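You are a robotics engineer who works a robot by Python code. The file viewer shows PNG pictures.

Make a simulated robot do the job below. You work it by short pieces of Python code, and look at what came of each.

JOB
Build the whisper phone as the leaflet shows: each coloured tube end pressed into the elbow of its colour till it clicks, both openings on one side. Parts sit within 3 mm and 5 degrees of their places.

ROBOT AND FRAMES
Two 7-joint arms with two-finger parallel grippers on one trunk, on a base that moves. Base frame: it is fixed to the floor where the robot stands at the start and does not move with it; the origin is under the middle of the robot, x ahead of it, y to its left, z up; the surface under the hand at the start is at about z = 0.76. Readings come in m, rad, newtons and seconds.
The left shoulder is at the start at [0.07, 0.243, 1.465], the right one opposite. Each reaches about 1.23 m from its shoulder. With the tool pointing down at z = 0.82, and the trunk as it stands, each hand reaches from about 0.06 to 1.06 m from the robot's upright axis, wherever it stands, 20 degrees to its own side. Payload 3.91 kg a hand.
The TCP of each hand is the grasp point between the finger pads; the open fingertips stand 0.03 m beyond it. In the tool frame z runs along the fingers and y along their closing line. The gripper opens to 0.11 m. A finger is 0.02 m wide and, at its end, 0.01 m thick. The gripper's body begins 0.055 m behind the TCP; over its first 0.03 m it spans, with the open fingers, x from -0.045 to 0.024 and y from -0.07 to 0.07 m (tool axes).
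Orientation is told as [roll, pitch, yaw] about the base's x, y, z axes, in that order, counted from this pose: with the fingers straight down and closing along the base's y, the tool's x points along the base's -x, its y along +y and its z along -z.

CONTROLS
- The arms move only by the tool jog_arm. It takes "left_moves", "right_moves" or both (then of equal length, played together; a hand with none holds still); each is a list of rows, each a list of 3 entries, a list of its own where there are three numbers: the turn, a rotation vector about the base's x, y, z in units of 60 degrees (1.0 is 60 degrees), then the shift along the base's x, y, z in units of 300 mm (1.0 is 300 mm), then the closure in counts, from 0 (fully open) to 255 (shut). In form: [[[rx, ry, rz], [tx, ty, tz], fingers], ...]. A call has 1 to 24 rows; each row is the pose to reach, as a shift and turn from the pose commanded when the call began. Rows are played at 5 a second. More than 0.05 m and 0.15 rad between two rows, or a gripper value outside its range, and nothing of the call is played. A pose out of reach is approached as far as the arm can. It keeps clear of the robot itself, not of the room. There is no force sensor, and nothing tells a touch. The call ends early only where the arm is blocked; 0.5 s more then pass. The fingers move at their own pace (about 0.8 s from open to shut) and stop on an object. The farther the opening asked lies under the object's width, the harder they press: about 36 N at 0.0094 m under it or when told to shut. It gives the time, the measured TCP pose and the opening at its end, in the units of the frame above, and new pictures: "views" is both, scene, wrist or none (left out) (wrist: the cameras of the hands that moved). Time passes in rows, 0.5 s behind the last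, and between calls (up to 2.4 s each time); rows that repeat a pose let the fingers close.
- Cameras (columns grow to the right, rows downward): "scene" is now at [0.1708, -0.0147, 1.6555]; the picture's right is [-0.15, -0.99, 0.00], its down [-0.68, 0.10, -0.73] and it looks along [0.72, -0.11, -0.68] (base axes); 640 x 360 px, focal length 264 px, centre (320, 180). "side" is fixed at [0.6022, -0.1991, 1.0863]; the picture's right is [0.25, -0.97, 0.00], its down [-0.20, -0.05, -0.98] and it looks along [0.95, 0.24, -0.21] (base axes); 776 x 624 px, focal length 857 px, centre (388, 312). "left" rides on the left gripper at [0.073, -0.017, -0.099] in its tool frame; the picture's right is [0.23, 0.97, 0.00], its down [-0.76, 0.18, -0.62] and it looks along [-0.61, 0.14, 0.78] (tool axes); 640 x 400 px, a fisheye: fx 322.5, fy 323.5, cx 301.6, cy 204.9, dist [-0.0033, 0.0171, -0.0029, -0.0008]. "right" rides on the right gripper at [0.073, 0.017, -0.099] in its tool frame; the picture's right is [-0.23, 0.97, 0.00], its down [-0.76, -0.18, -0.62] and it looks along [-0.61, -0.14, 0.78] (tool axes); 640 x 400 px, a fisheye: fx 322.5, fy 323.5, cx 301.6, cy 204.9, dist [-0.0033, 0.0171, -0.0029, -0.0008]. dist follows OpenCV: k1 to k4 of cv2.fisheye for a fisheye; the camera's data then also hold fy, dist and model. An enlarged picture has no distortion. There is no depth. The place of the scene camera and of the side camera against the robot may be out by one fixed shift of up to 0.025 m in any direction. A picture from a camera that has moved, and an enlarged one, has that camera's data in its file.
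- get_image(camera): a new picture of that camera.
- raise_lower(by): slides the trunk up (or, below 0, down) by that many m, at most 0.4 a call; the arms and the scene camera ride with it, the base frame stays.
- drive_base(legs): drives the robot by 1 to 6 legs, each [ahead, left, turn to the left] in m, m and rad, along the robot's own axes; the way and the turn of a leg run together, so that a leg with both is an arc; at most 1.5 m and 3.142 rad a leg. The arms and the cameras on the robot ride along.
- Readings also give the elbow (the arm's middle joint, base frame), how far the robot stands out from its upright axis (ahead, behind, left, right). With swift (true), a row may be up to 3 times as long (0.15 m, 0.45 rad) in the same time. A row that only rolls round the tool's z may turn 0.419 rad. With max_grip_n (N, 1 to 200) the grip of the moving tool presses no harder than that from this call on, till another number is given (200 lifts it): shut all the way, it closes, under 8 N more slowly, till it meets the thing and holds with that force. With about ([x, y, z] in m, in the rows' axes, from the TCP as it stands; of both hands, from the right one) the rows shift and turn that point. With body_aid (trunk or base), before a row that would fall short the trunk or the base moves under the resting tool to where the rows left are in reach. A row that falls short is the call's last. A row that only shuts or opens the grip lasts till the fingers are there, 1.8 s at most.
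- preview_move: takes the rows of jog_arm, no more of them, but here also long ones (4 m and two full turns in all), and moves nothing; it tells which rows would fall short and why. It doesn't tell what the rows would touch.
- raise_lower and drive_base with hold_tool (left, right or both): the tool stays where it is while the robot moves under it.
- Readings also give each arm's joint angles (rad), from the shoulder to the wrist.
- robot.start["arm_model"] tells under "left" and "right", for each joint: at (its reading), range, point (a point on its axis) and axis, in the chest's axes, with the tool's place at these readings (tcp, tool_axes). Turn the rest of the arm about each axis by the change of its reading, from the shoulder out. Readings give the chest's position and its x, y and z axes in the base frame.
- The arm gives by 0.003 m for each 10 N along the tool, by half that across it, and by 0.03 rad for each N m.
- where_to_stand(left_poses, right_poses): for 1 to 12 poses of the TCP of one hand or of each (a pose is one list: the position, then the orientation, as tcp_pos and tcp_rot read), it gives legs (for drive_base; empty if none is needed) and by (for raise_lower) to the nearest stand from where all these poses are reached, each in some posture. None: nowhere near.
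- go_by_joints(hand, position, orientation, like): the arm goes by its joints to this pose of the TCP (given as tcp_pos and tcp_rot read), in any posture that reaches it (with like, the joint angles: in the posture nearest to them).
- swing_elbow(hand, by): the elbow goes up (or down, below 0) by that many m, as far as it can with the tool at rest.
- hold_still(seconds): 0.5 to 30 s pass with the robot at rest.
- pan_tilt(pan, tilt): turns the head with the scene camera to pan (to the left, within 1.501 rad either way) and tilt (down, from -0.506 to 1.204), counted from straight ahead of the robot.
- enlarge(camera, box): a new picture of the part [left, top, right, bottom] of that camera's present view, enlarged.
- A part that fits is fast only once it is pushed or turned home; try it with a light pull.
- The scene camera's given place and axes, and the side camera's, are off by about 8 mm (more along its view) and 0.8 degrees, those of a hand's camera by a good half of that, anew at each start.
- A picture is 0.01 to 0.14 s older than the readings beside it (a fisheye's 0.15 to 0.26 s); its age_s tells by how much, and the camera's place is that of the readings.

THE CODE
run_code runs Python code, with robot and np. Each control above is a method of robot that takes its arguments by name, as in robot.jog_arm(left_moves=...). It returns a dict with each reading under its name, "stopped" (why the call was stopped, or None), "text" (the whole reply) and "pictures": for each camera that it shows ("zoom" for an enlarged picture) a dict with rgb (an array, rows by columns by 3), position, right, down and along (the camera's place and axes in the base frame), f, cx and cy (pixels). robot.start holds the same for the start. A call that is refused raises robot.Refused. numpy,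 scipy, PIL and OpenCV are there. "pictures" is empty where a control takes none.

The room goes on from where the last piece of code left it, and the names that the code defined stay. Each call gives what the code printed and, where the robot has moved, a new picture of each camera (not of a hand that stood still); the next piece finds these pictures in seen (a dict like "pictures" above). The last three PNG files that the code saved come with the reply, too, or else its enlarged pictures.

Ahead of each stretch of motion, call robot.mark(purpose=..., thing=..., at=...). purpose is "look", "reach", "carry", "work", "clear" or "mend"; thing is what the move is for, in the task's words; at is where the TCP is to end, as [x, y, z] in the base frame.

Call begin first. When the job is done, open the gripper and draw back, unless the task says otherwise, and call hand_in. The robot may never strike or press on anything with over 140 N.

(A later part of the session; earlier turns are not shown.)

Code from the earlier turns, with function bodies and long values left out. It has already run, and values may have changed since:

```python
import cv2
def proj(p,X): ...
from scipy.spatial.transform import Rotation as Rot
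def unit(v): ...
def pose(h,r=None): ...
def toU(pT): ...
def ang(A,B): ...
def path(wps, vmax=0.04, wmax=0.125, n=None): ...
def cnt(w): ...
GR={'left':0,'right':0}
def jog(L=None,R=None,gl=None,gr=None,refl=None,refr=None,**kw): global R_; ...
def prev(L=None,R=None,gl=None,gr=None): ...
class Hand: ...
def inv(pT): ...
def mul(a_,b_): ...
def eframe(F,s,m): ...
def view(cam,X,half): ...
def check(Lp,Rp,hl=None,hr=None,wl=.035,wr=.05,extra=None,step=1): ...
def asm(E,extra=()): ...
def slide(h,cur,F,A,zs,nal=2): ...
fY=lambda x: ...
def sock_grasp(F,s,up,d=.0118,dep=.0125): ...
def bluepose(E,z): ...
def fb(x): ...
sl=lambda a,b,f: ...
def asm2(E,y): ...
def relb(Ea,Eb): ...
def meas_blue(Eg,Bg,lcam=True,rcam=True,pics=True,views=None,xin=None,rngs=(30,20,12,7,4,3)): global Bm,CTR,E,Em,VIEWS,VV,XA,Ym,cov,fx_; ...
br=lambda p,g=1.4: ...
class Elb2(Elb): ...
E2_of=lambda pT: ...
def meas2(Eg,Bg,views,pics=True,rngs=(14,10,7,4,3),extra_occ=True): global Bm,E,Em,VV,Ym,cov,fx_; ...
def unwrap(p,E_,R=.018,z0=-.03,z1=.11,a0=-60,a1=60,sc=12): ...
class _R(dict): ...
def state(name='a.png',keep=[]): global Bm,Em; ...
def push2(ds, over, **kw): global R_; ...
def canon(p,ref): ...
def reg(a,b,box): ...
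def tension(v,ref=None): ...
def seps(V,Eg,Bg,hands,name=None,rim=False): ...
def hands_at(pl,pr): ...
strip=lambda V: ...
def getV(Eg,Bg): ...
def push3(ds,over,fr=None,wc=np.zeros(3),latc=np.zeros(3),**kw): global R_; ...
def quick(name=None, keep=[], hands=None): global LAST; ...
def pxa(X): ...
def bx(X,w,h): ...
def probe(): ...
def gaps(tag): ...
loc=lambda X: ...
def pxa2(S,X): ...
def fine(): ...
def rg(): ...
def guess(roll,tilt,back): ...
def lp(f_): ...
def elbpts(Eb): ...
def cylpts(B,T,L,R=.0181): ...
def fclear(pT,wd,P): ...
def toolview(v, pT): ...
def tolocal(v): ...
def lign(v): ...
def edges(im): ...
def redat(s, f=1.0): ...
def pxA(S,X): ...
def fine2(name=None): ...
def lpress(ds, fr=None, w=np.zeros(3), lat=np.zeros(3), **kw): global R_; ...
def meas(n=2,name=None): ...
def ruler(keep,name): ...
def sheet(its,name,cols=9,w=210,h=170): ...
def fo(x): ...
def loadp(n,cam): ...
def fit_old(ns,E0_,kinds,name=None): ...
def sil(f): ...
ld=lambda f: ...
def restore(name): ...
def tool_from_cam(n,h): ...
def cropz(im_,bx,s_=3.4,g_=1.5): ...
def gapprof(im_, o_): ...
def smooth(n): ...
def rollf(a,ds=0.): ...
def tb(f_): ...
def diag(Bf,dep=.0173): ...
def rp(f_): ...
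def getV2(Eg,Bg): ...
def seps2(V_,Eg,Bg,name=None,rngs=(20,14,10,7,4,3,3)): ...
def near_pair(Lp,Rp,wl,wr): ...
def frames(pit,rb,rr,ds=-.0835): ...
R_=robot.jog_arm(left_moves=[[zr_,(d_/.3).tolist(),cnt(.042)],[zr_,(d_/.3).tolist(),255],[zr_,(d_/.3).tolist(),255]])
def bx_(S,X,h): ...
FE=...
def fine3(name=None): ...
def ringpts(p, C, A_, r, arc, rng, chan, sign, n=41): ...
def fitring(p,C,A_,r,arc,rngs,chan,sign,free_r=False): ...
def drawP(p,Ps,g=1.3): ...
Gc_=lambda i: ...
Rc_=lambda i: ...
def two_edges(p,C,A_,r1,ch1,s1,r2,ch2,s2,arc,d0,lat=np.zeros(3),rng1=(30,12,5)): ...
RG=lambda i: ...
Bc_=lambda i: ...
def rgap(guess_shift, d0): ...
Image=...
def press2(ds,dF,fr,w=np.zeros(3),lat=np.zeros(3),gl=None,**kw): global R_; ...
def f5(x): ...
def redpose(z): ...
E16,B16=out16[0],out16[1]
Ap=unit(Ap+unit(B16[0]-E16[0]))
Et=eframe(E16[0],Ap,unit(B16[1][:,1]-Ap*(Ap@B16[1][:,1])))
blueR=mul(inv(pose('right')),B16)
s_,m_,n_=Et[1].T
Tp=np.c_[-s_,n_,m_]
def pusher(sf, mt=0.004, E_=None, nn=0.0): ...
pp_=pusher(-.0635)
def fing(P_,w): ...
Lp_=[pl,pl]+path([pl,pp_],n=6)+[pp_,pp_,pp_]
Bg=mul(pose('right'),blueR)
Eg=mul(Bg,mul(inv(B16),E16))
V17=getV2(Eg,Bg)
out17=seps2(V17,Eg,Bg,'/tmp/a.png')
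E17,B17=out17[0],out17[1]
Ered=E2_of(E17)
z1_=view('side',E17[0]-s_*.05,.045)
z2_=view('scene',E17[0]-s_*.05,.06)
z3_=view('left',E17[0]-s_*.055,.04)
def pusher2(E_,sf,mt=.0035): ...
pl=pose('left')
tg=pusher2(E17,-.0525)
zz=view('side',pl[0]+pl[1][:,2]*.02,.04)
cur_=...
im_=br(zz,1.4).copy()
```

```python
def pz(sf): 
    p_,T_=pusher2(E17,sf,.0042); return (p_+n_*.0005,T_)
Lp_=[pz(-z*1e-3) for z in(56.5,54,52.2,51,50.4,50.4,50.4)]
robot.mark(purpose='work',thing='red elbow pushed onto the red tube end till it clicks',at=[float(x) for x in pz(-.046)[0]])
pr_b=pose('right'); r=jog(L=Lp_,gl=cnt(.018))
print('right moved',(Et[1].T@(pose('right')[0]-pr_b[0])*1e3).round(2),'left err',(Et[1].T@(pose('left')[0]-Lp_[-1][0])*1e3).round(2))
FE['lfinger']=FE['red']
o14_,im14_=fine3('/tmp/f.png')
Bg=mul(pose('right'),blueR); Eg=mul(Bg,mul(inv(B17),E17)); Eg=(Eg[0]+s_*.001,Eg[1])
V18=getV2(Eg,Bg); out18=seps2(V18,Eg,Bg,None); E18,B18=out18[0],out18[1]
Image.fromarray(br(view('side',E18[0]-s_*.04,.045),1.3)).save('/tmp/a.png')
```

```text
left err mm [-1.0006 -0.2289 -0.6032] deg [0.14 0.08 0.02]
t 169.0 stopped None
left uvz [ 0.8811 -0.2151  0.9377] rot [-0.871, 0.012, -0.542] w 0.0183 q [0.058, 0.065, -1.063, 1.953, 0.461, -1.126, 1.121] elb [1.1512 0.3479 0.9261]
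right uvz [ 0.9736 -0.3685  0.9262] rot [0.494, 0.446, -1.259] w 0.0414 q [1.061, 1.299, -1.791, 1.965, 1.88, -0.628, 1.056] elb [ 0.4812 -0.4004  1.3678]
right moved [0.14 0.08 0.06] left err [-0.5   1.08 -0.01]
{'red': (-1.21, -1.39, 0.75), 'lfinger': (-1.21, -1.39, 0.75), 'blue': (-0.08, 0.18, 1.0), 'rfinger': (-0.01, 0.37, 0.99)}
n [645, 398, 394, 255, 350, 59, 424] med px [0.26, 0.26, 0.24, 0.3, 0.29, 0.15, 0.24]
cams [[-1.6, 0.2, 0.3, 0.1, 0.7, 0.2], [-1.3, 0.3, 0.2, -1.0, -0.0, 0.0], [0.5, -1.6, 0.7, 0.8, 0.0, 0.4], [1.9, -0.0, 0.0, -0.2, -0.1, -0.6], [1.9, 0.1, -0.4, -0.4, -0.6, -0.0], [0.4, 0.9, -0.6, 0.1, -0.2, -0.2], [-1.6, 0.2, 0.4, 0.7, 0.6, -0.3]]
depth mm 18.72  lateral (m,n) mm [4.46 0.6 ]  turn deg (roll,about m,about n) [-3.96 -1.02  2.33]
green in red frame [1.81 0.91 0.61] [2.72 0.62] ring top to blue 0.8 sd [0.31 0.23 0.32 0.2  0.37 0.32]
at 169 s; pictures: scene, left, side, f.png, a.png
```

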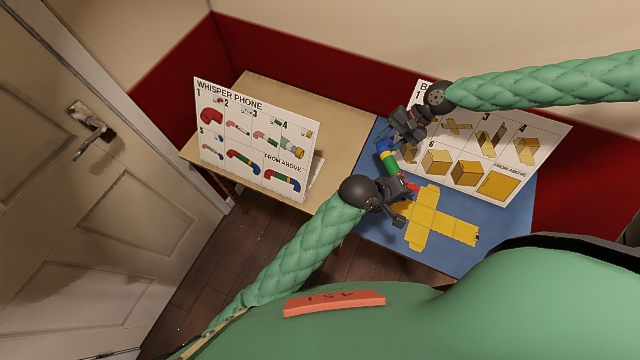

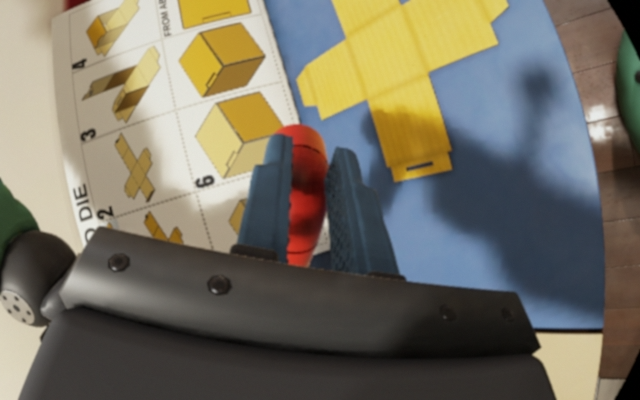

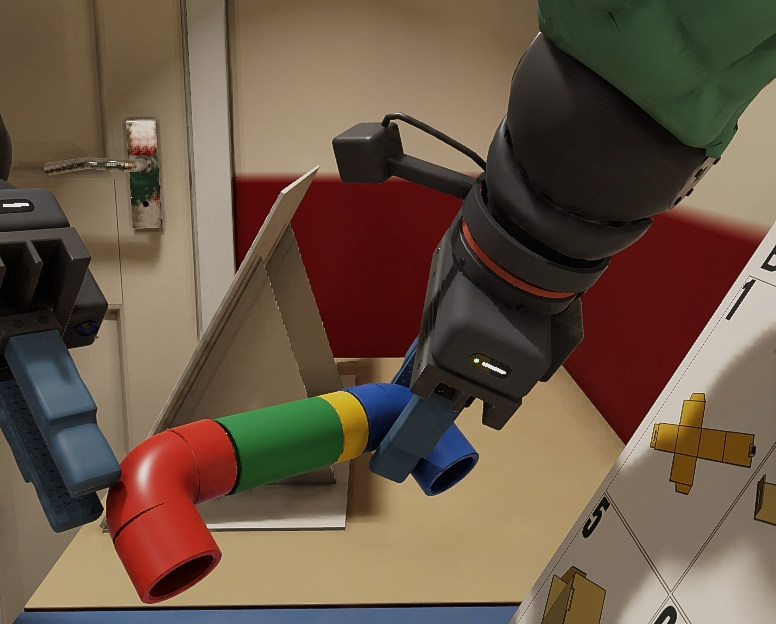

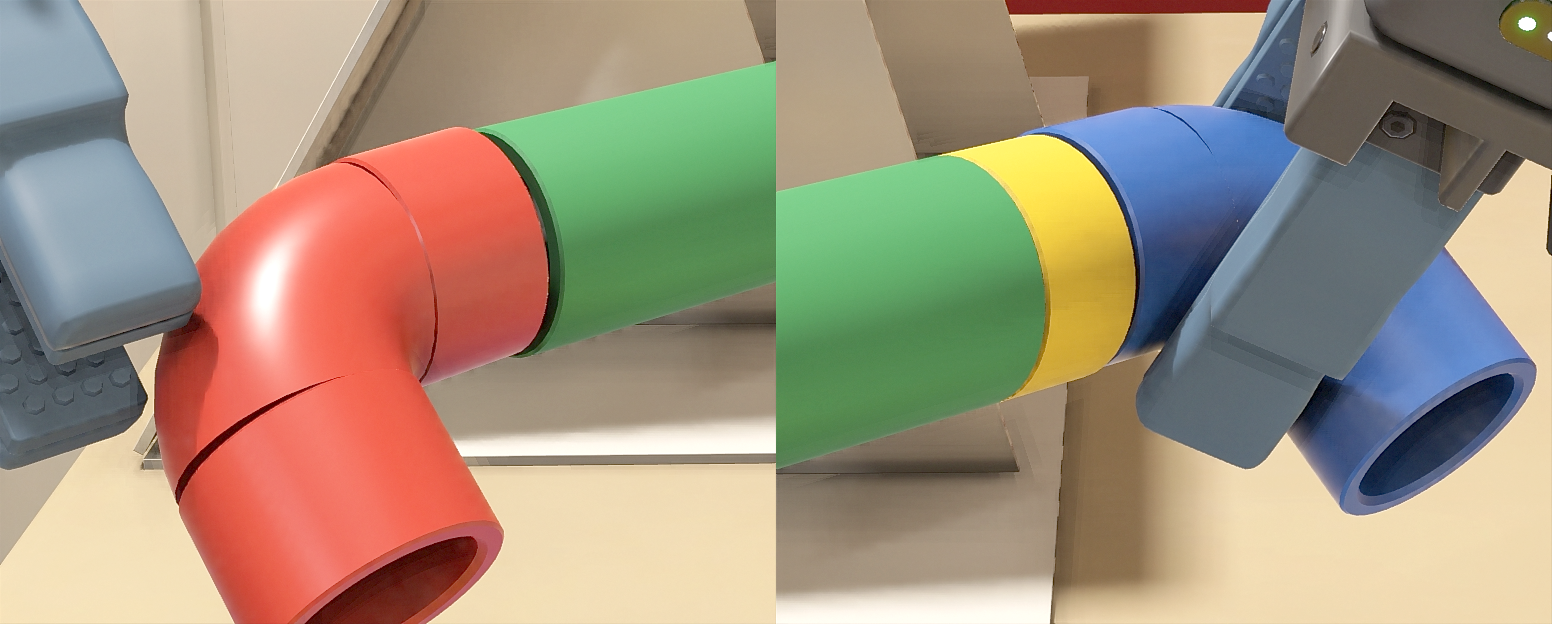

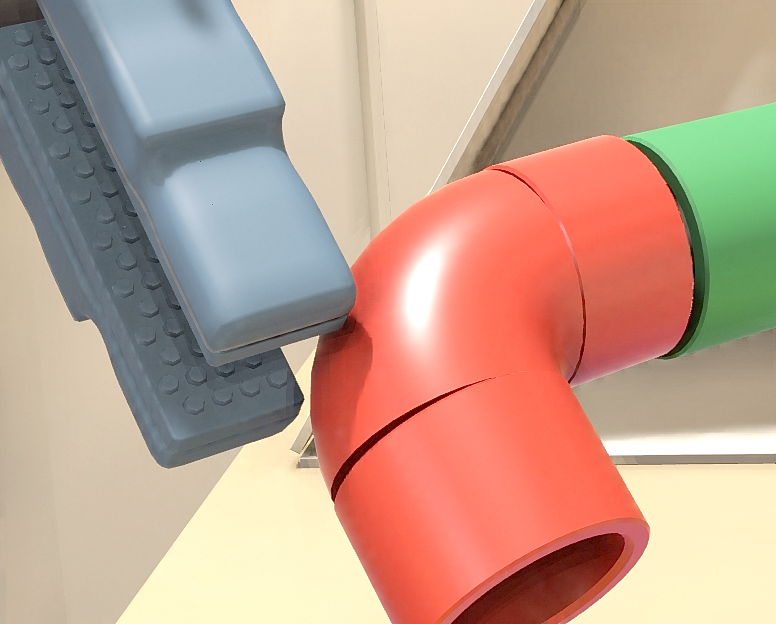

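```python
def lpush(rows_,g=None):
    # rows: (s,m,n in mm, roll about the tube in deg), from the commanded pose
    global R_
    p_,T_=pose('left'); c_=Et[0]-s_*.052; rr_=[]; pb_=pose('right')[0]
    for a_,b_,c2_,ro_ in rows_:
        w_=s_*np.radians(ro_); sh_=Et[1]@np.array([a_,b_,c2_])*1e-3+Rot.from_rotvec(w_).apply(p_-c_)-(p_-c_)
        rr_.append([(w_/(np.pi/3)).tolist(),(sh_/.3).tolist(),GR['left'] if g is None else g])
    R_=robot.jog_arm(left_moves=rr_)
    print('left moved',(Et[1].T@(pose('left')[0]-p_)*1e3).round(2),'right moved',(Et[1].T@(pose('right')[0]-pb_)*1e3).round(2),R_['clock'],R_['stopped'],R_['left_width'])
def look_(E_,B_,adv=0.):
    o_,im_=fine3('/tmp/f.png')
    Bg=mul(pose('right'),blueR); Eg=mul(Bg,mul(inv(B_),E_)); Eg=(Eg[0]+s_*adv,Eg[1])
    out_=seps2(getV2(Eg,Bg),Eg,Bg,None); return out_[0],out_[1]
lpush([(1.2,0,-.6,0),(2.3,-.3,-1.1,-.5),(2.7,-1.2,-1.5,-2.2),(2.8,-2.1,-1.9,-4),(2.8,-2.1,-1.9,-4),(2.8,-2.1,-1.9,-4)])
E19,B19=look_(E18,B18,.001)
```

```text
left moved [ 2.16 -3.92 -0.37] right moved [-0.23 -0.09 -0.17] 170.3 None 0.0183
{'red': (-0.02, -2.17, 0.76), 'lfinger': (-0.02, -2.17, 0.76), 'blue': (-0.55, -0.16, 1.0), 'rfinger': (-0.48, -0.06, 0.99)}
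n [632, 407, 457, 248, 353, 59, 443] med px [0.24, 0.24, 0.32, 0.27, 0.22, 0.16, 0.22]
cams [[-1.5, 0.1, 0.2, 0.1, 0.1, 0.5], [-1.2, 0.3, 0.1, -1.0, -0.2, 0.4], [0.6, -1.7, 0.4, 0.7, -0.5, 0.4], [1.9, 0.2, 0.2, 0.0, 0.3, -1.1], [1.9, 0.3, -0.2, 0.0, 0.4, -0.2], [0.3, 0.2, -0.9, 0.2, -0.3, -0.1], [-1.6, 0.1, 0.3, 0.2, 0.2, -0.3]]
depth mm 18.90  lateral (m,n) mm [ 5.25 -3.15]  turn deg (roll,about m,about n) [-2.9   1.5   3.04]
green in red frame [ 1.59  0.98 -0.11] [ 3.26 -1.71] ring top to blue 0.93 sd [0.3  0.22 0.31 0.2  0.36 0.32]
at 170 s; pictures: scene, left, side, f.png
```

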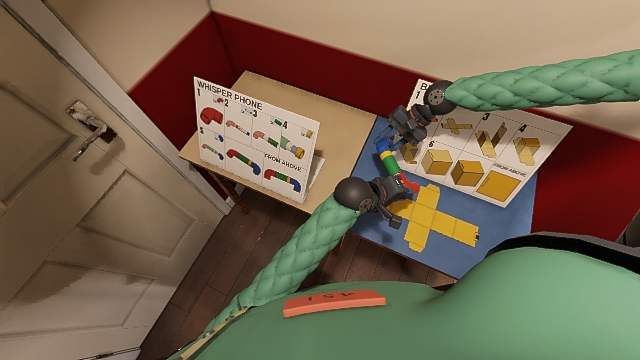

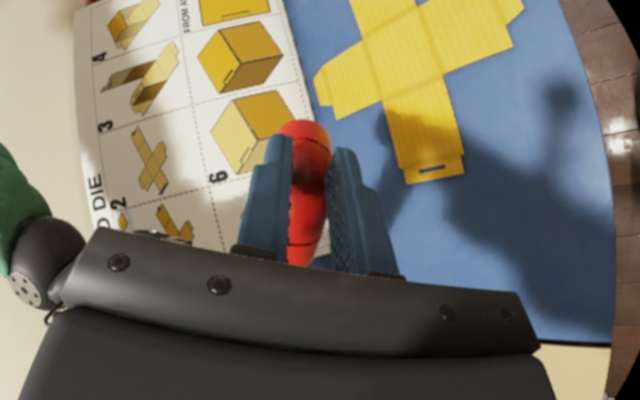

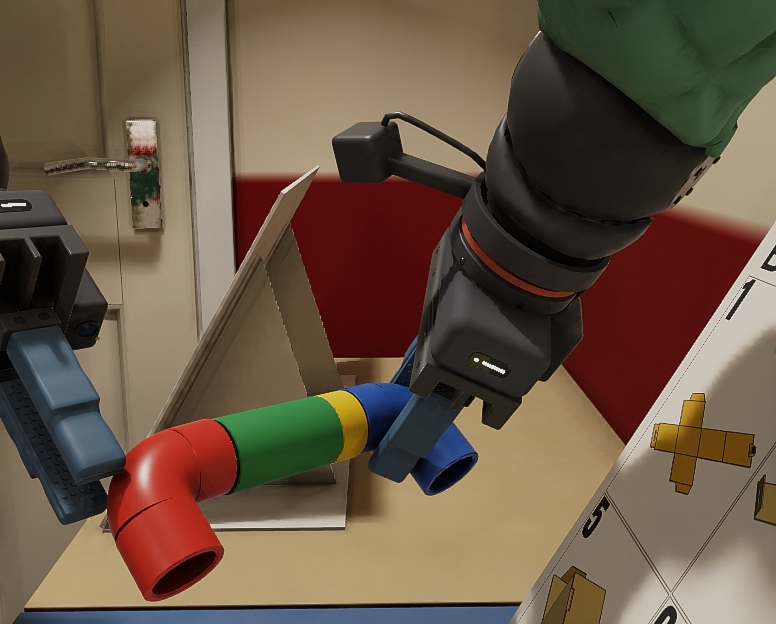

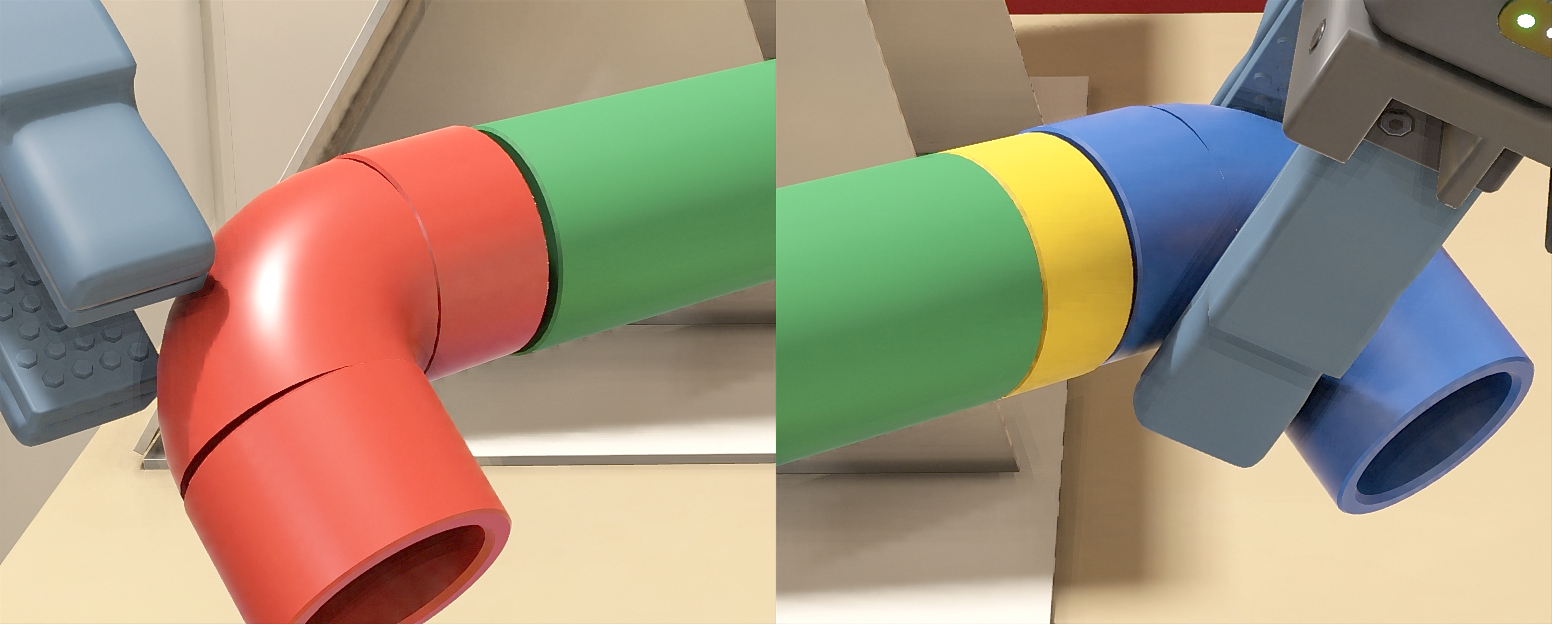

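```python
lpush([(1.2,.2,.2,0),(2.3,.4,.5,-.5),(3.0,.4,.8,-1.5),(3.2,.4,.9,-2.2),(3.2,.4,.9,-2.2),(3.2,.4,.9,-2.2)])
E20,B20=look_(E19,B19,.0007)
```

```text
left moved [1.98 0.82 2.13] right moved [0.34 0.29 0.14] 171.6 None 0.0185
{'red': (0.81, -0.97, 0.77), 'lfinger': (0.81, -0.97, 0.77), 'blue': (-0.23, 0.16, 0.99), 'rfinger': (0.29, 0.48, 0.99)}
n [639, 411, 457, 261, 362, 63, 426] med px [0.28, 0.29, 0.2, 0.31, 0.27, 0.34, 0.23]
cams [[-1.7, 0.2, 0.2, 0.1, 0.5, -0.1], [-1.4, 0.3, 0.1, -1.1, -0.0, -0.1], [0.4, -1.3, 1.0, 0.5, 0.8, 1.6], [2.0, 0.1, -0.1, 0.1, -0.1, -0.7], [2.0, 0.3, -0.6, -0.1, -1.2, -0.6], [0.9, -0.1, -0.4, -0.1, 0.1, 0.2], [-1.9, 0.1, 0.3, 0.8, 0.3, -0.8]]
depth mm 18.78  lateral (m,n) mm [ 6.16 -3.55]  turn deg (roll,about m,about n) [-3.06  1.94  3.65]
green in red frame [2.02 1.02 0.14] [ 3.83 -2.15] ring top to blue 0.73 sd [0.31 0.23 0.31 0.2  0.36 0.3 ]
at 172 s; pictures: scene, side, f.png
```

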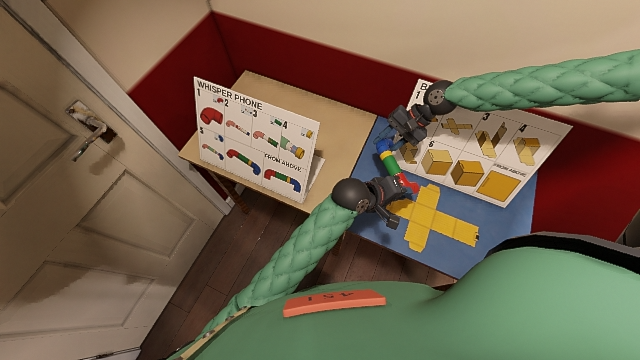

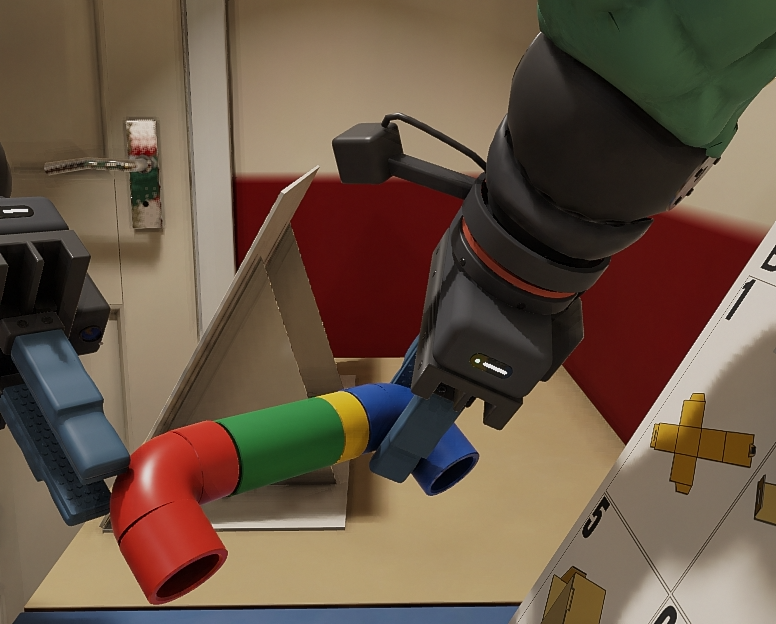

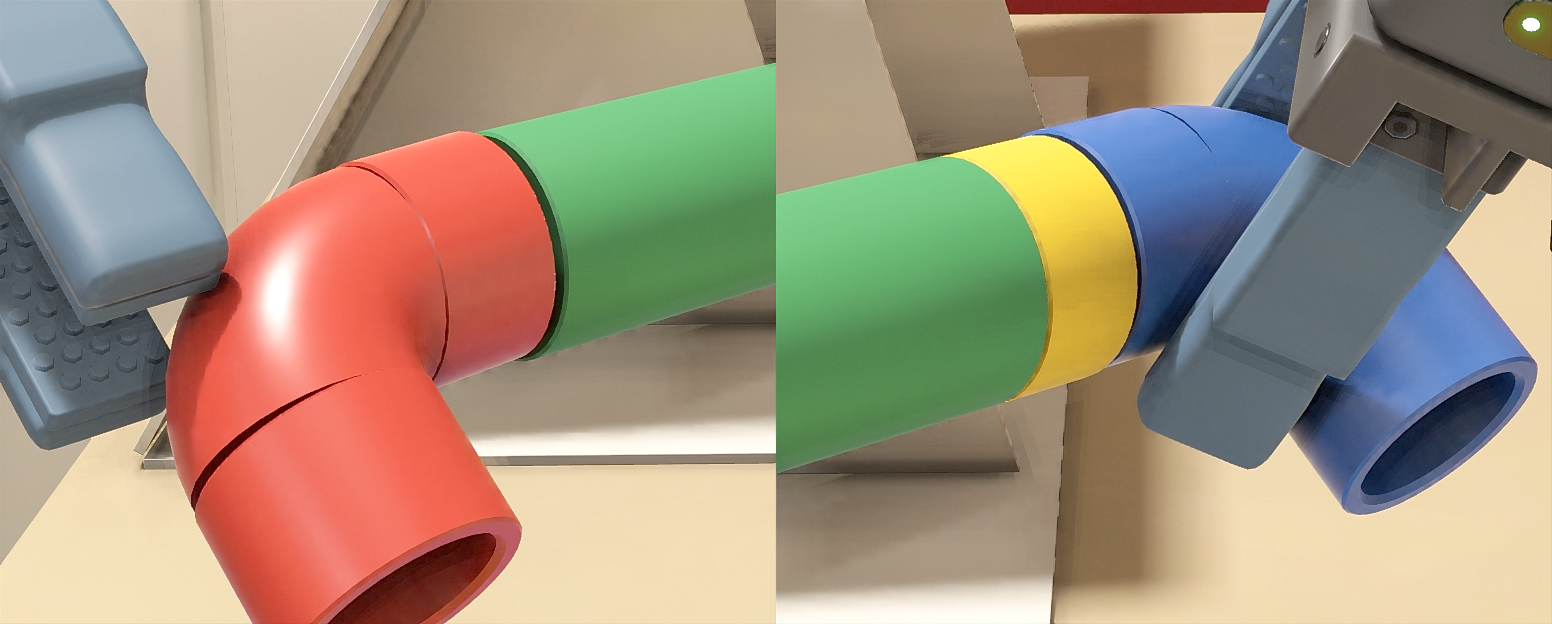

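```python
pl=pose('left'); Ered=E2_of(E20)
for sg_ in(-1,1):
    c_=pl[0]+pl[1]@np.array([-.0105,sg_*R_['left_width']/2,.030]); print('corner in red',(E20[1].T@(c_-E20[0])*1e3).round(2),'sdf',(Ered.sdf(c_[None])*1e3).round(2),'in Et',(Et[1].T@(c_-Et[0])*1e3).round(2))
print('hand in red',np.degrees(E20[1].T@Rot.from_matrix(pl[1]@np.c_[-E20[1][:,0],E20[1][:,2],E20[1][:,1]].T).as_rotvec()).round(2))
for E_,nm_ in((E16,'16'),(E17,'17'),(E18,'18'),(E19,'19'),(E20,'20')): print(nm_,(Et[1].T@(E_[0]-Et[0])*1e3).round(2),np.degrees(Et[1].T@Rot.from_matrix(E_[1]@Et[1].T).as_rotvec()).round(2))
for B_,nm_ in((B16,'16'),(B17,'17'),(B18,'18'),(B19,'19'),(B20,'20')): print('B',nm_,(Et[1].T@(B_[0]-Et[0])*1e3).round(2),np.degrees(Et[1].T@Rot.from_matrix(B_[1]@eframe(Et[0],-s_,m_)[1].T).as_rotvec()).round(2))
z1_=view('side',E20[0]-s_*.045,.03); z3_=view('left',E20[0]-s_*.052,.025); z2_=view('right',E20[0]-s_*.0,.05)
Image.fromarray(np.hstack([cv2.resize(br(z,1.4),(int(z['rgb'].shape[1]*520/z['rgb'].shape[0]),520)) for z in(z1_,z3_,z2_)])).save('/tmp/a.png')
```

```text
corner in red [-47.56  -1.44  -7.57] sdf [-1.4] in Et [-48.02   3.59  -8.66]
corner in red [-46.67   0.15  10.84] sdf [-0.95] in Et [-47.69   4.22   9.83]
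hand in red [-4.88  2.9   2.5 ]
16 [0. 0. 0.] [-2.05  0.26 -0.5 ]
17 [-1.23 -0.14  0.11] [ 4.11  1.13 -2.1 ]
18 [-0.59 -0.05  0.21] [ 3.89  0.72 -2.87]
19 [-0.82 -0.19  0.31] [ 2.82 -1.79 -3.56]
20 [-0.8   0.88  0.56] [ 2.82 -2.04 -4.51]
B 16 [81.74  0.26 -0.08] [-0.   -0.16 -0.34]
B 17 [81.82  0.18 -0.05] [-0.04 -0.39 -0.5 ]
B 18 [81.87  0.28 -0.07] [-0.08 -0.28 -0.55]
B 19 [81.57  0.04 -0.13] [-0.07 -0.28 -0.52]
B 20 [81.78  0.64  0.09] [-0.22 -0.07 -0.87]
at 172 s; pictures: a.png
```

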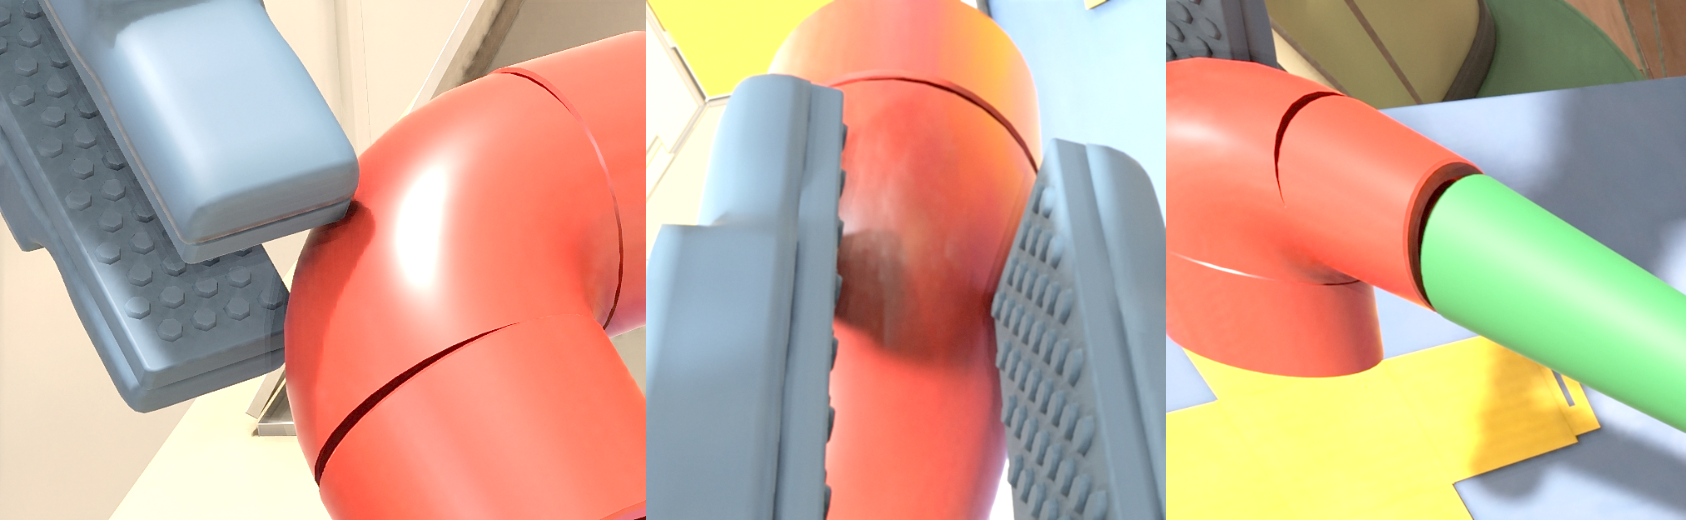

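```python
def corner(sf,mt,nn,ro=0.):
    T_=Rot.from_rotvec(s_*np.radians(ro)).as_matrix()@Tp
    return (Et[0]+Et[1]@np.array([sf,mt,nn])*1e-3-T_@np.array([-.0105,0,.030]),T_)
def cornernow():
    p_,T_=pose('left'); return (Et[1].T@(p_+T_@np.array([-.0105,0,.030])-Et[0])*1e3).round(2),np.degrees(Et[1].T@Rot.from_matrix(T_@Tp.T).as_rotvec()).round(2)
print(cornernow())
Lp_=[corner(*a_) for a_ in[(-52.5,4,1.2,-1),(-58,7.5,2.2,1),(-60.3,12.5,2.9,2.5),(-59,14.2,3,3.3),(-56.8,14.2,3,3.3),(-55.4,14.2,3,3.3),(-55.4,14.2,3,3.3),(-55.4,14.2,3,3.3)]]
robot.mark(purpose='work',thing='red elbow pushed onto the red tube end till it clicks',at=[float(x) for x in corner(-50,13,1.2)[0]])
pr_b=pose('right'); r=jog(L=Lp_); print(cornernow(),'right moved',(Et[1].T@(pose('right')[0]-pr_b[0])*1e3).round(2))
E21,B21=look_(E17,B17,.0008)
print('red',(Et[1].T@(E21[0]-Et[0])*1e3).round(2),np.degrees(Et[1].T@Rot.from_matrix(E21[1]@Et[1].T).as_rotvec()).round(2))
```

```text
(array([-47.85,   3.9 ,   0.58]), array([-1.98,  0.99, -2.02]))
left err mm [-0.9939 -2.9412  0.2854] deg [-0.32  0.3   0.2 ]
t 173.3 stopped None
left uvz [ 0.8748 -0.2195  0.9331] rot [-0.894, 0.047, -0.556] w 0.0183 q [0.063, 0.056, -1.061, 1.927, 0.51, -1.108, 1.108] elb [1.1488 0.3445 0.9228]
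right uvz [ 0.9737 -0.3685  0.9263] rot [0.496, 0.445, -1.259] w 0.0414 q [1.061, 1.299, -1.791, 1.965, 1.878, -0.628, 1.056] elb [ 0.4826 -0.4023  1.3721]
(array([-53.9 ,  16.21,   0.88]), array([ 2.86, -0.09, -0.15])) right moved [ 0.05 -0.34 -0.  ]
{'red': (-1.23, -1.56, 0.75), 'lfinger': (-1.23, -1.56, 0.75), 'blue': (0.04, -0.23, 1.0), 'rfinger': (0.05, -0.02, 0.99)}
n [658, 404, 377, 251, 368, 22, 425] med px [0.29, 0.3, 0.19, 0.31, 0.26, 0.3, 0.21]
cams [[-1.6, 0.2, 0.3, 0.2, 0.6, 0.2], [-1.2, 0.3, 0.1, -1.2, -0.1, -0.2], [0.4, -1.4, 1.0, 0.7, -0.1, 0.4], [1.8, -0.0, 0.1, 0.1, 0.3, -0.5], [1.9, 0.1, -0.2, -0.3, -0.6, 0.2], [0.7, 0.8, -1.4, 0.2, -0.5, -0.3], [-1.6, 0.2, 0.3, 0.4, 0.7, -0.4]]
depth mm 18.79  lateral (m,n) mm [4.51 0.34]  turn deg (roll,about m,about n) [-4.82 -0.81  2.36]
green in red frame [1.74 0.93 0.59] [2.76 0.43] ring top to blue 0.78 sd [0.31 0.24 0.33 0.2  0.37 0.32]
red [-0.41 -0.25  0.23] [ 4.78  0.59 -2.91]
at 173 s; pictures: scene, left, side, f.png
```

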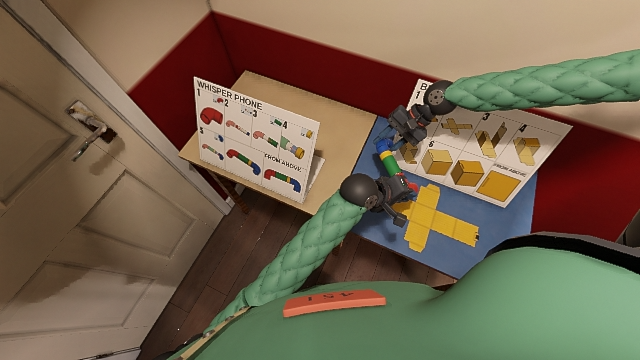

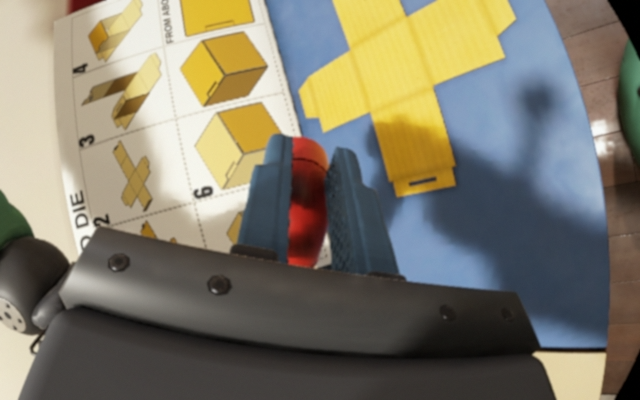

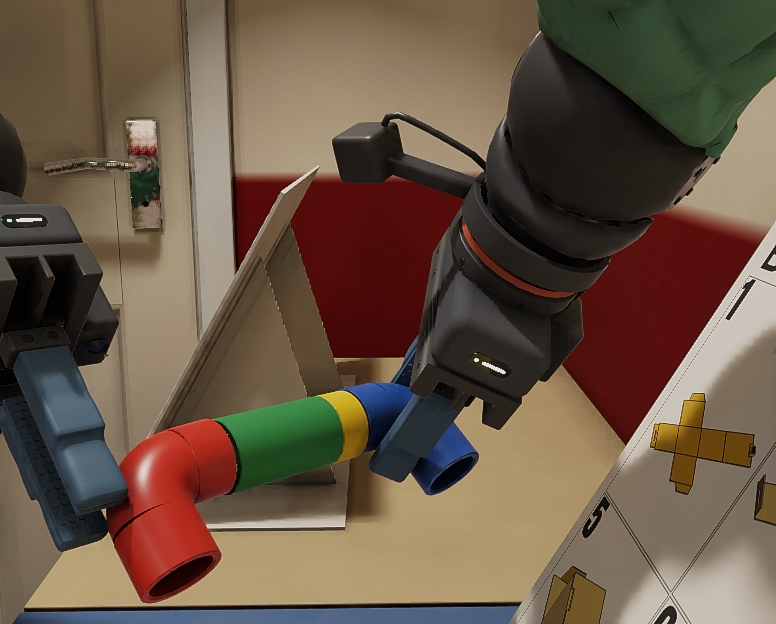

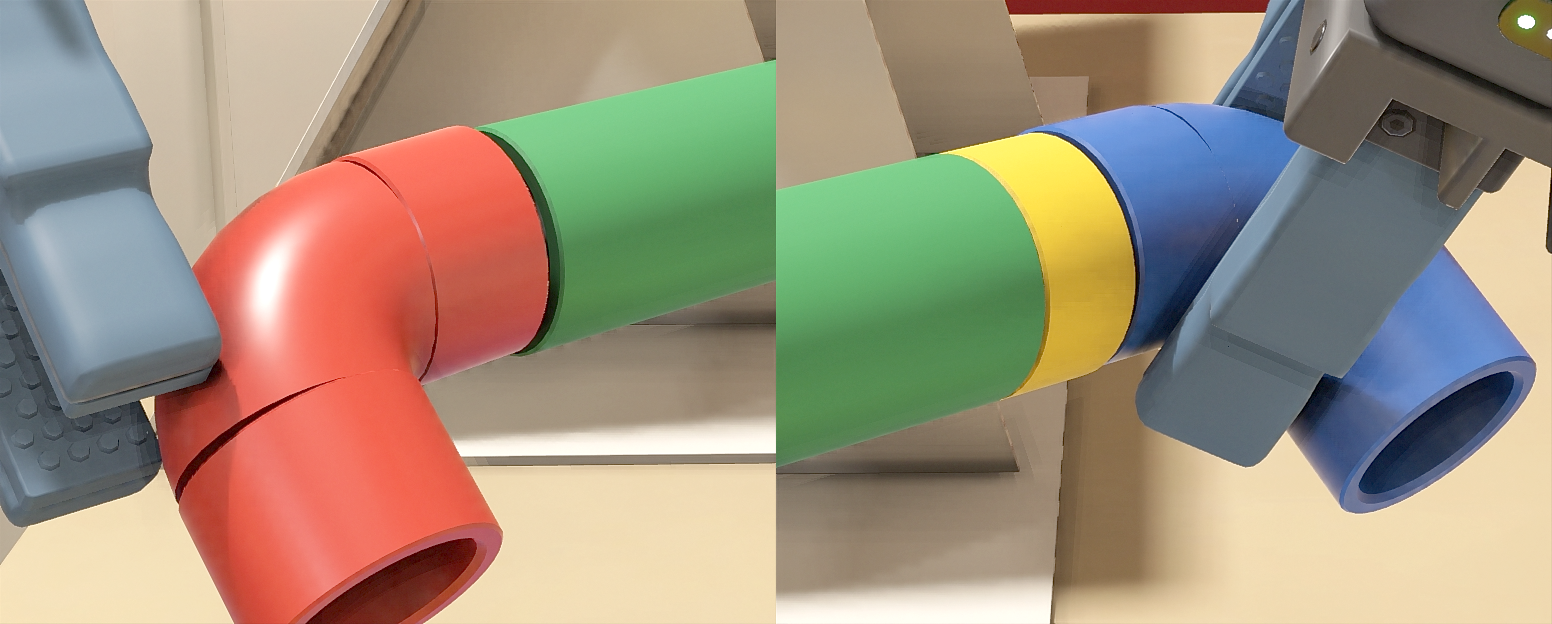

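```python
lpush([(1.3,0,0,0),(2.5,-.3,0,-.5),(3.0,-1.0,-.1,-2.2),(3.2,-1.7,-.2,-4),(3.2,-1.7,-.2,-4),(3.2,-1.7,-.2,-4)])
print(cornernow())
E22,B22=look_(E21,B21,.0007)
print('red',(Et[1].T@(E22[0]-Et[0])*1e3).round(2),np.degrees(Et[1].T@Rot.from_matrix(E22[1]@Et[1].T).as_rotvec()).round(2))
```

```text
left moved [ 1.99 -2.81  3.03] right moved [ 1.61 -0.34  1.02] 174.7 None 0.0176
(array([-52.03,  13.47,   1.87]), array([-1.16, -0.41,  0.08]))
{'red': (1.58, -1.49, 0.75), 'lfinger': (1.58, -1.49, 0.75), 'blue': (0.77, -0.15, 0.99), 'rfinger': (0.96, 0.07, 0.99)}
n [644, 409, 401, 230, 298, 32, 421] med px [0.31, 0.3, 0.26, 0.42, 0.45, 0.18, 0.29]
cams [[-1.1, 0.4, -0.2, 0.2, 0.9, 0.3], [-0.7, 0.5, -0.3, -0.9, 0.4, -0.1], [1.1, -0.7, 1.2, 0.4, 1.0, 1.7], [1.3, -0.1, 0.1, -0.1, -0.2, -0.5], [1.4, 0.0, -0.3, -0.1, -2.3, -1.2], [0.6, -0.5, -0.1, 0.4, -0.3, -0.1], [-1.1, 0.3, -0.2, 0.6, 0.9, -0.2]]
depth mm 19.41  lateral (m,n) mm [ 5.69 -2.01]  turn deg (roll,about m,about n) [-3.25  0.86  3.28]
green in red frame [1.22 0.63 1.03] [ 4.09 -2.15] ring top to blue 0.82 sd [0.31 0.23 0.34 0.19 0.35 0.3 ]
red [ 1.34 -0.24  1.17] [ 3.18 -0.9  -3.85]
at 175 s; pictures: scene, left, side, f.png
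```

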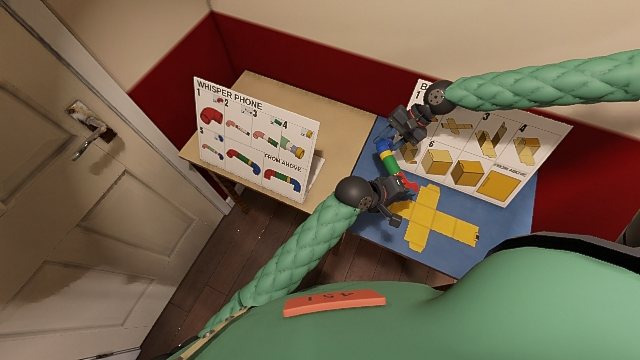

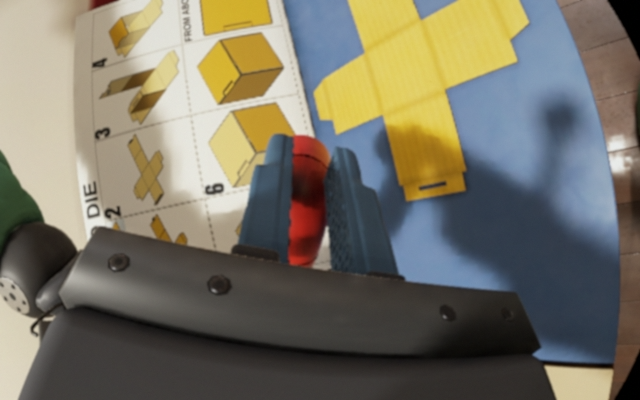

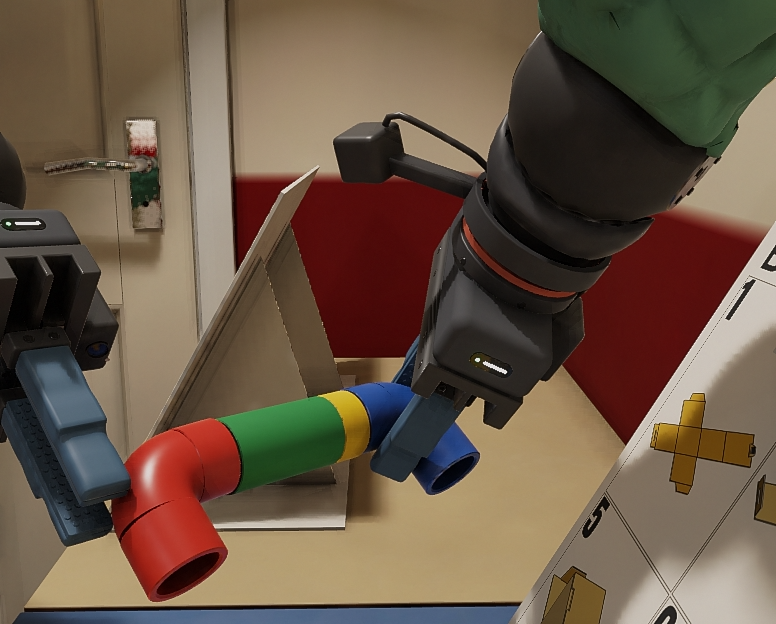

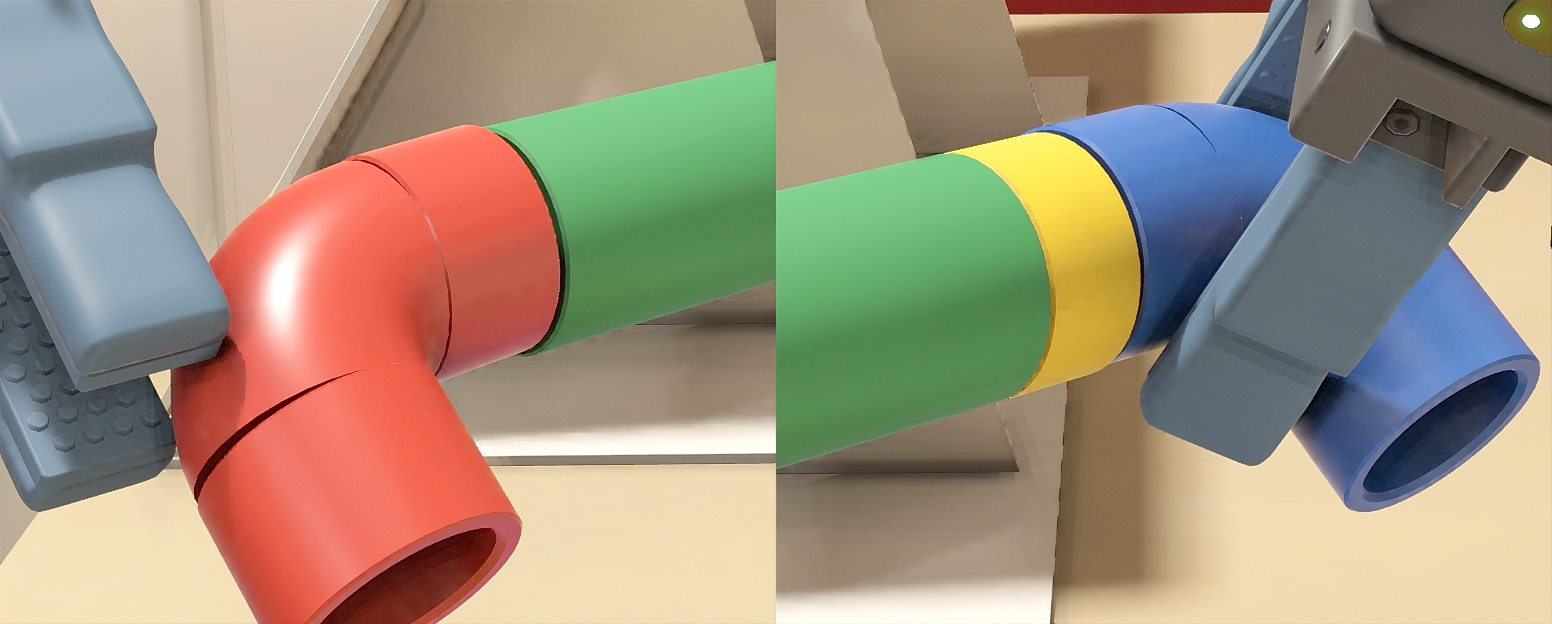

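```python
lpush([(.9,-.1,-.2,-.8),(1.8,-.3,-.4,-1.6),(2.6,-.5,-.5,-2),(2.6,-.5,-.5,-2),(2.6,-.5,-.5,-2)])
print(cornernow())
E23,B23=look_(E22,B22,.0005)
print('red',(Et[1].T@(E23[0]-Et[0])*1e3).round(2),np.degrees(Et[1].T@Rot.from_matrix(E23[1]@Et[1].T).as_rotvec()).round(2))
```

```text
left moved [ 1.32 -1.83 -1.6 ] right moved [-0.01 -0.64 -0.65] 175.8 None 0.0177
(array([-50.79,  11.65,  -0.64]), array([-2.8 , -0.16,  0.24]))
{'red': (3.65, 0.95, 0.76), 'lfinger': (3.65, 0.95, 0.76), 'blue': (1.81, -0.7, 1.0), 'rfinger': (1.56, -0.46, 0.99)}
n [632, 404, 447, 262, 345, 30, 409] med px [0.31, 0.3, 0.24, 0.47, 0.34, 0.35, 0.25]
cams [[-0.9, 0.7, 0.3, -0.1, 0.3, 1.6], [-0.5, 0.8, 0.2, -1.0, 0.1, 1.5], [1.0, -1.7, -0.1, 0.1, -0.0, -0.1], [1.2, -0.3, 0.4, 0.3, 0.3, -1.4], [1.3, -0.1, -0.1, 0.2, 0.1, -2.7], [0.8, 0.8, -1.5, 0.2, -0.5, -0.3], [-0.9, 0.7, 0.3, 0.6, 0.0, 1.2]]
depth mm 20.29  lateral (m,n) mm [ 6.29 -2.76]  turn deg (roll,about m,about n) [-2.87  1.07  3.36]
green in red frame [0.64 1.01 0.26] [ 4.12 -1.92] ring top to blue 0.7 sd [0.31 0.27 0.37 0.2  0.36 0.31]
red [ 2.06 -1.28  0.91] [ 2.83 -1.   -4.01]
at 176 s; pictures: scene, side, f.png
```

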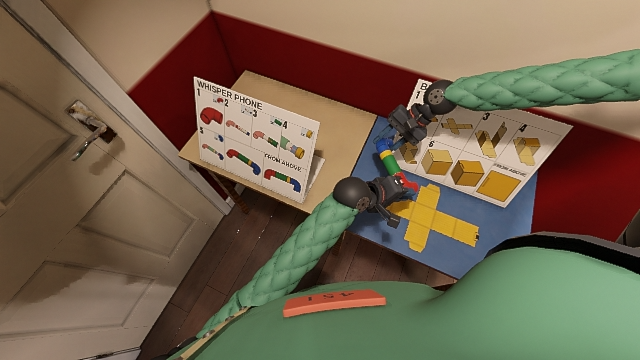

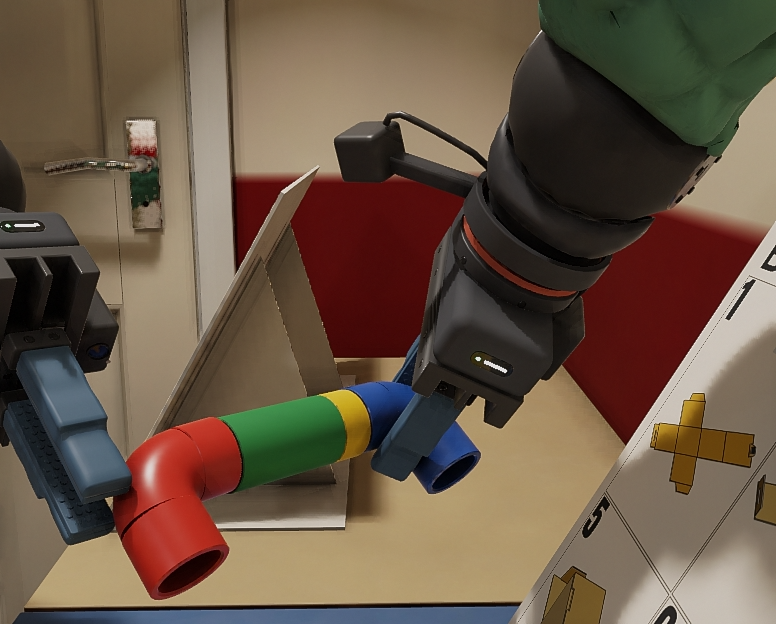

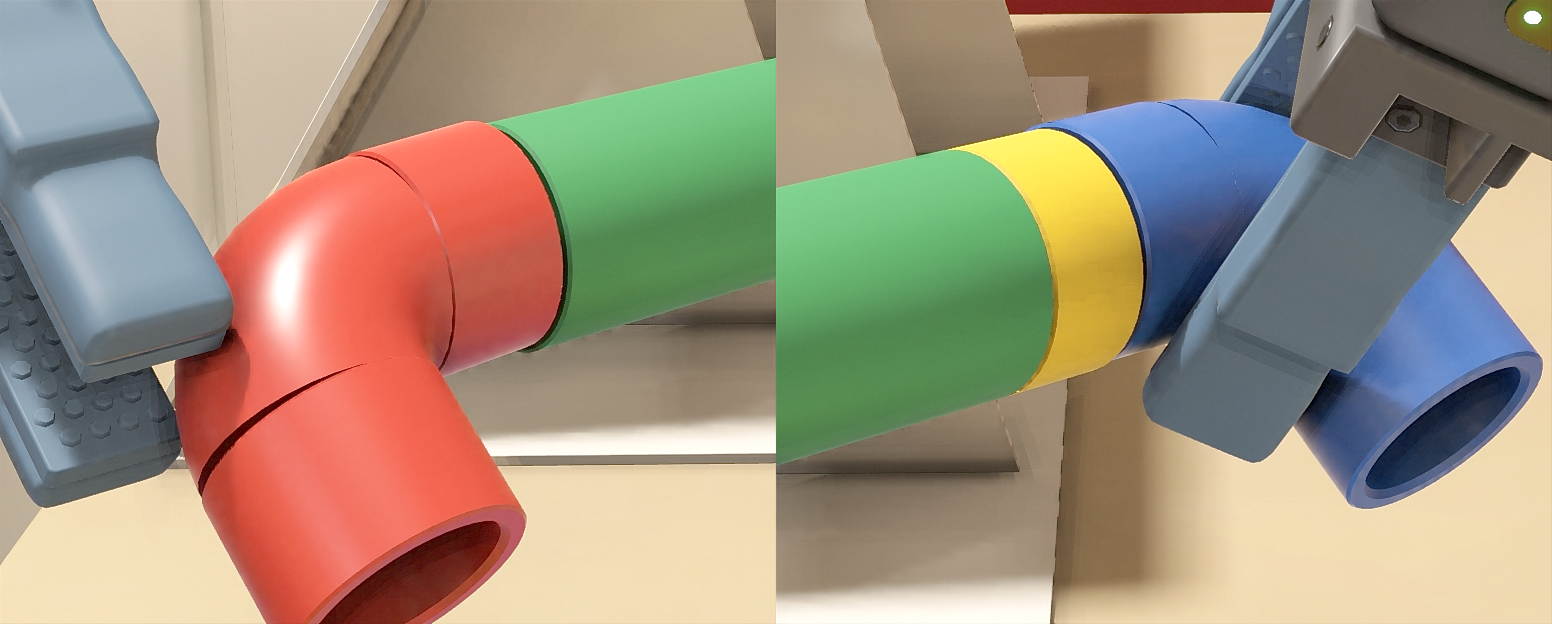

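```python
lpush([(.3,-.9,.2,0),(.7,-1.9,.5,-.4),(1.1,-2.8,.7,-.8),(1.1,-2.8,.7,-.8),(1.1,-2.8,.7,-.8)])
print(cornernow())
E24,B24=look_(E23,B23,.0003)
print('red',(Et[1].T@(E24[0]-Et[0])*1e3).round(2),np.degrees(Et[1].T@Rot.from_matrix(E24[1]@Et[1].T).as_rotvec()).round(2))
```

```text
left moved [ 0.53 -0.52  2.57] right moved [ 0.48 -0.16  0.09] 177.0 None 0.0177
(array([-50.33,  11.12,   1.45]), array([-3.71, -0.14,  0.37]))
{'red': (3.58, 0.73, 0.77), 'lfinger': (3.58, 0.73, 0.77), 'blue': (2.08, -0.83, 1.0), 'rfinger': (2.04, -0.61, 0.99)}
n [638, 405, 457, 242, 348, 29, 422] med px [0.31, 0.26, 0.24, 0.4, 0.3, 0.17, 0.27]
cams [[-1.2, 0.7, 0.1, -0.3, 0.1, 1.5], [-0.9, 0.8, -0.0, -1.1, -0.0, 0.9], [0.8, -1.0, 0.6, 0.4, 0.3, 1.0], [1.5, -0.2, 0.1, 0.2, 0.4, -2.0], [1.5, 0.0, -0.1, 0.4, -0.0, -3.0], [1.2, 0.1, -0.5, 0.1, -0.3, -0.2], [-1.3, 0.7, 0.1, 0.3, -0.3, 1.3]]
depth mm 20.28  lateral (m,n) mm [ 2.45 -2.44]  turn deg (roll,about m,about n) [-2.56  0.92  1.21]
green in red frame [0.21 0.3  0.29] [ 1.81 -1.49] ring top to blue 0.83 sd [0.32 0.25 0.35 0.19 0.35 0.31]
red [ 3.15 -1.    1.58] [ 2.56 -0.76 -1.64]
at 177 s; pictures: scene, side, f.png
```

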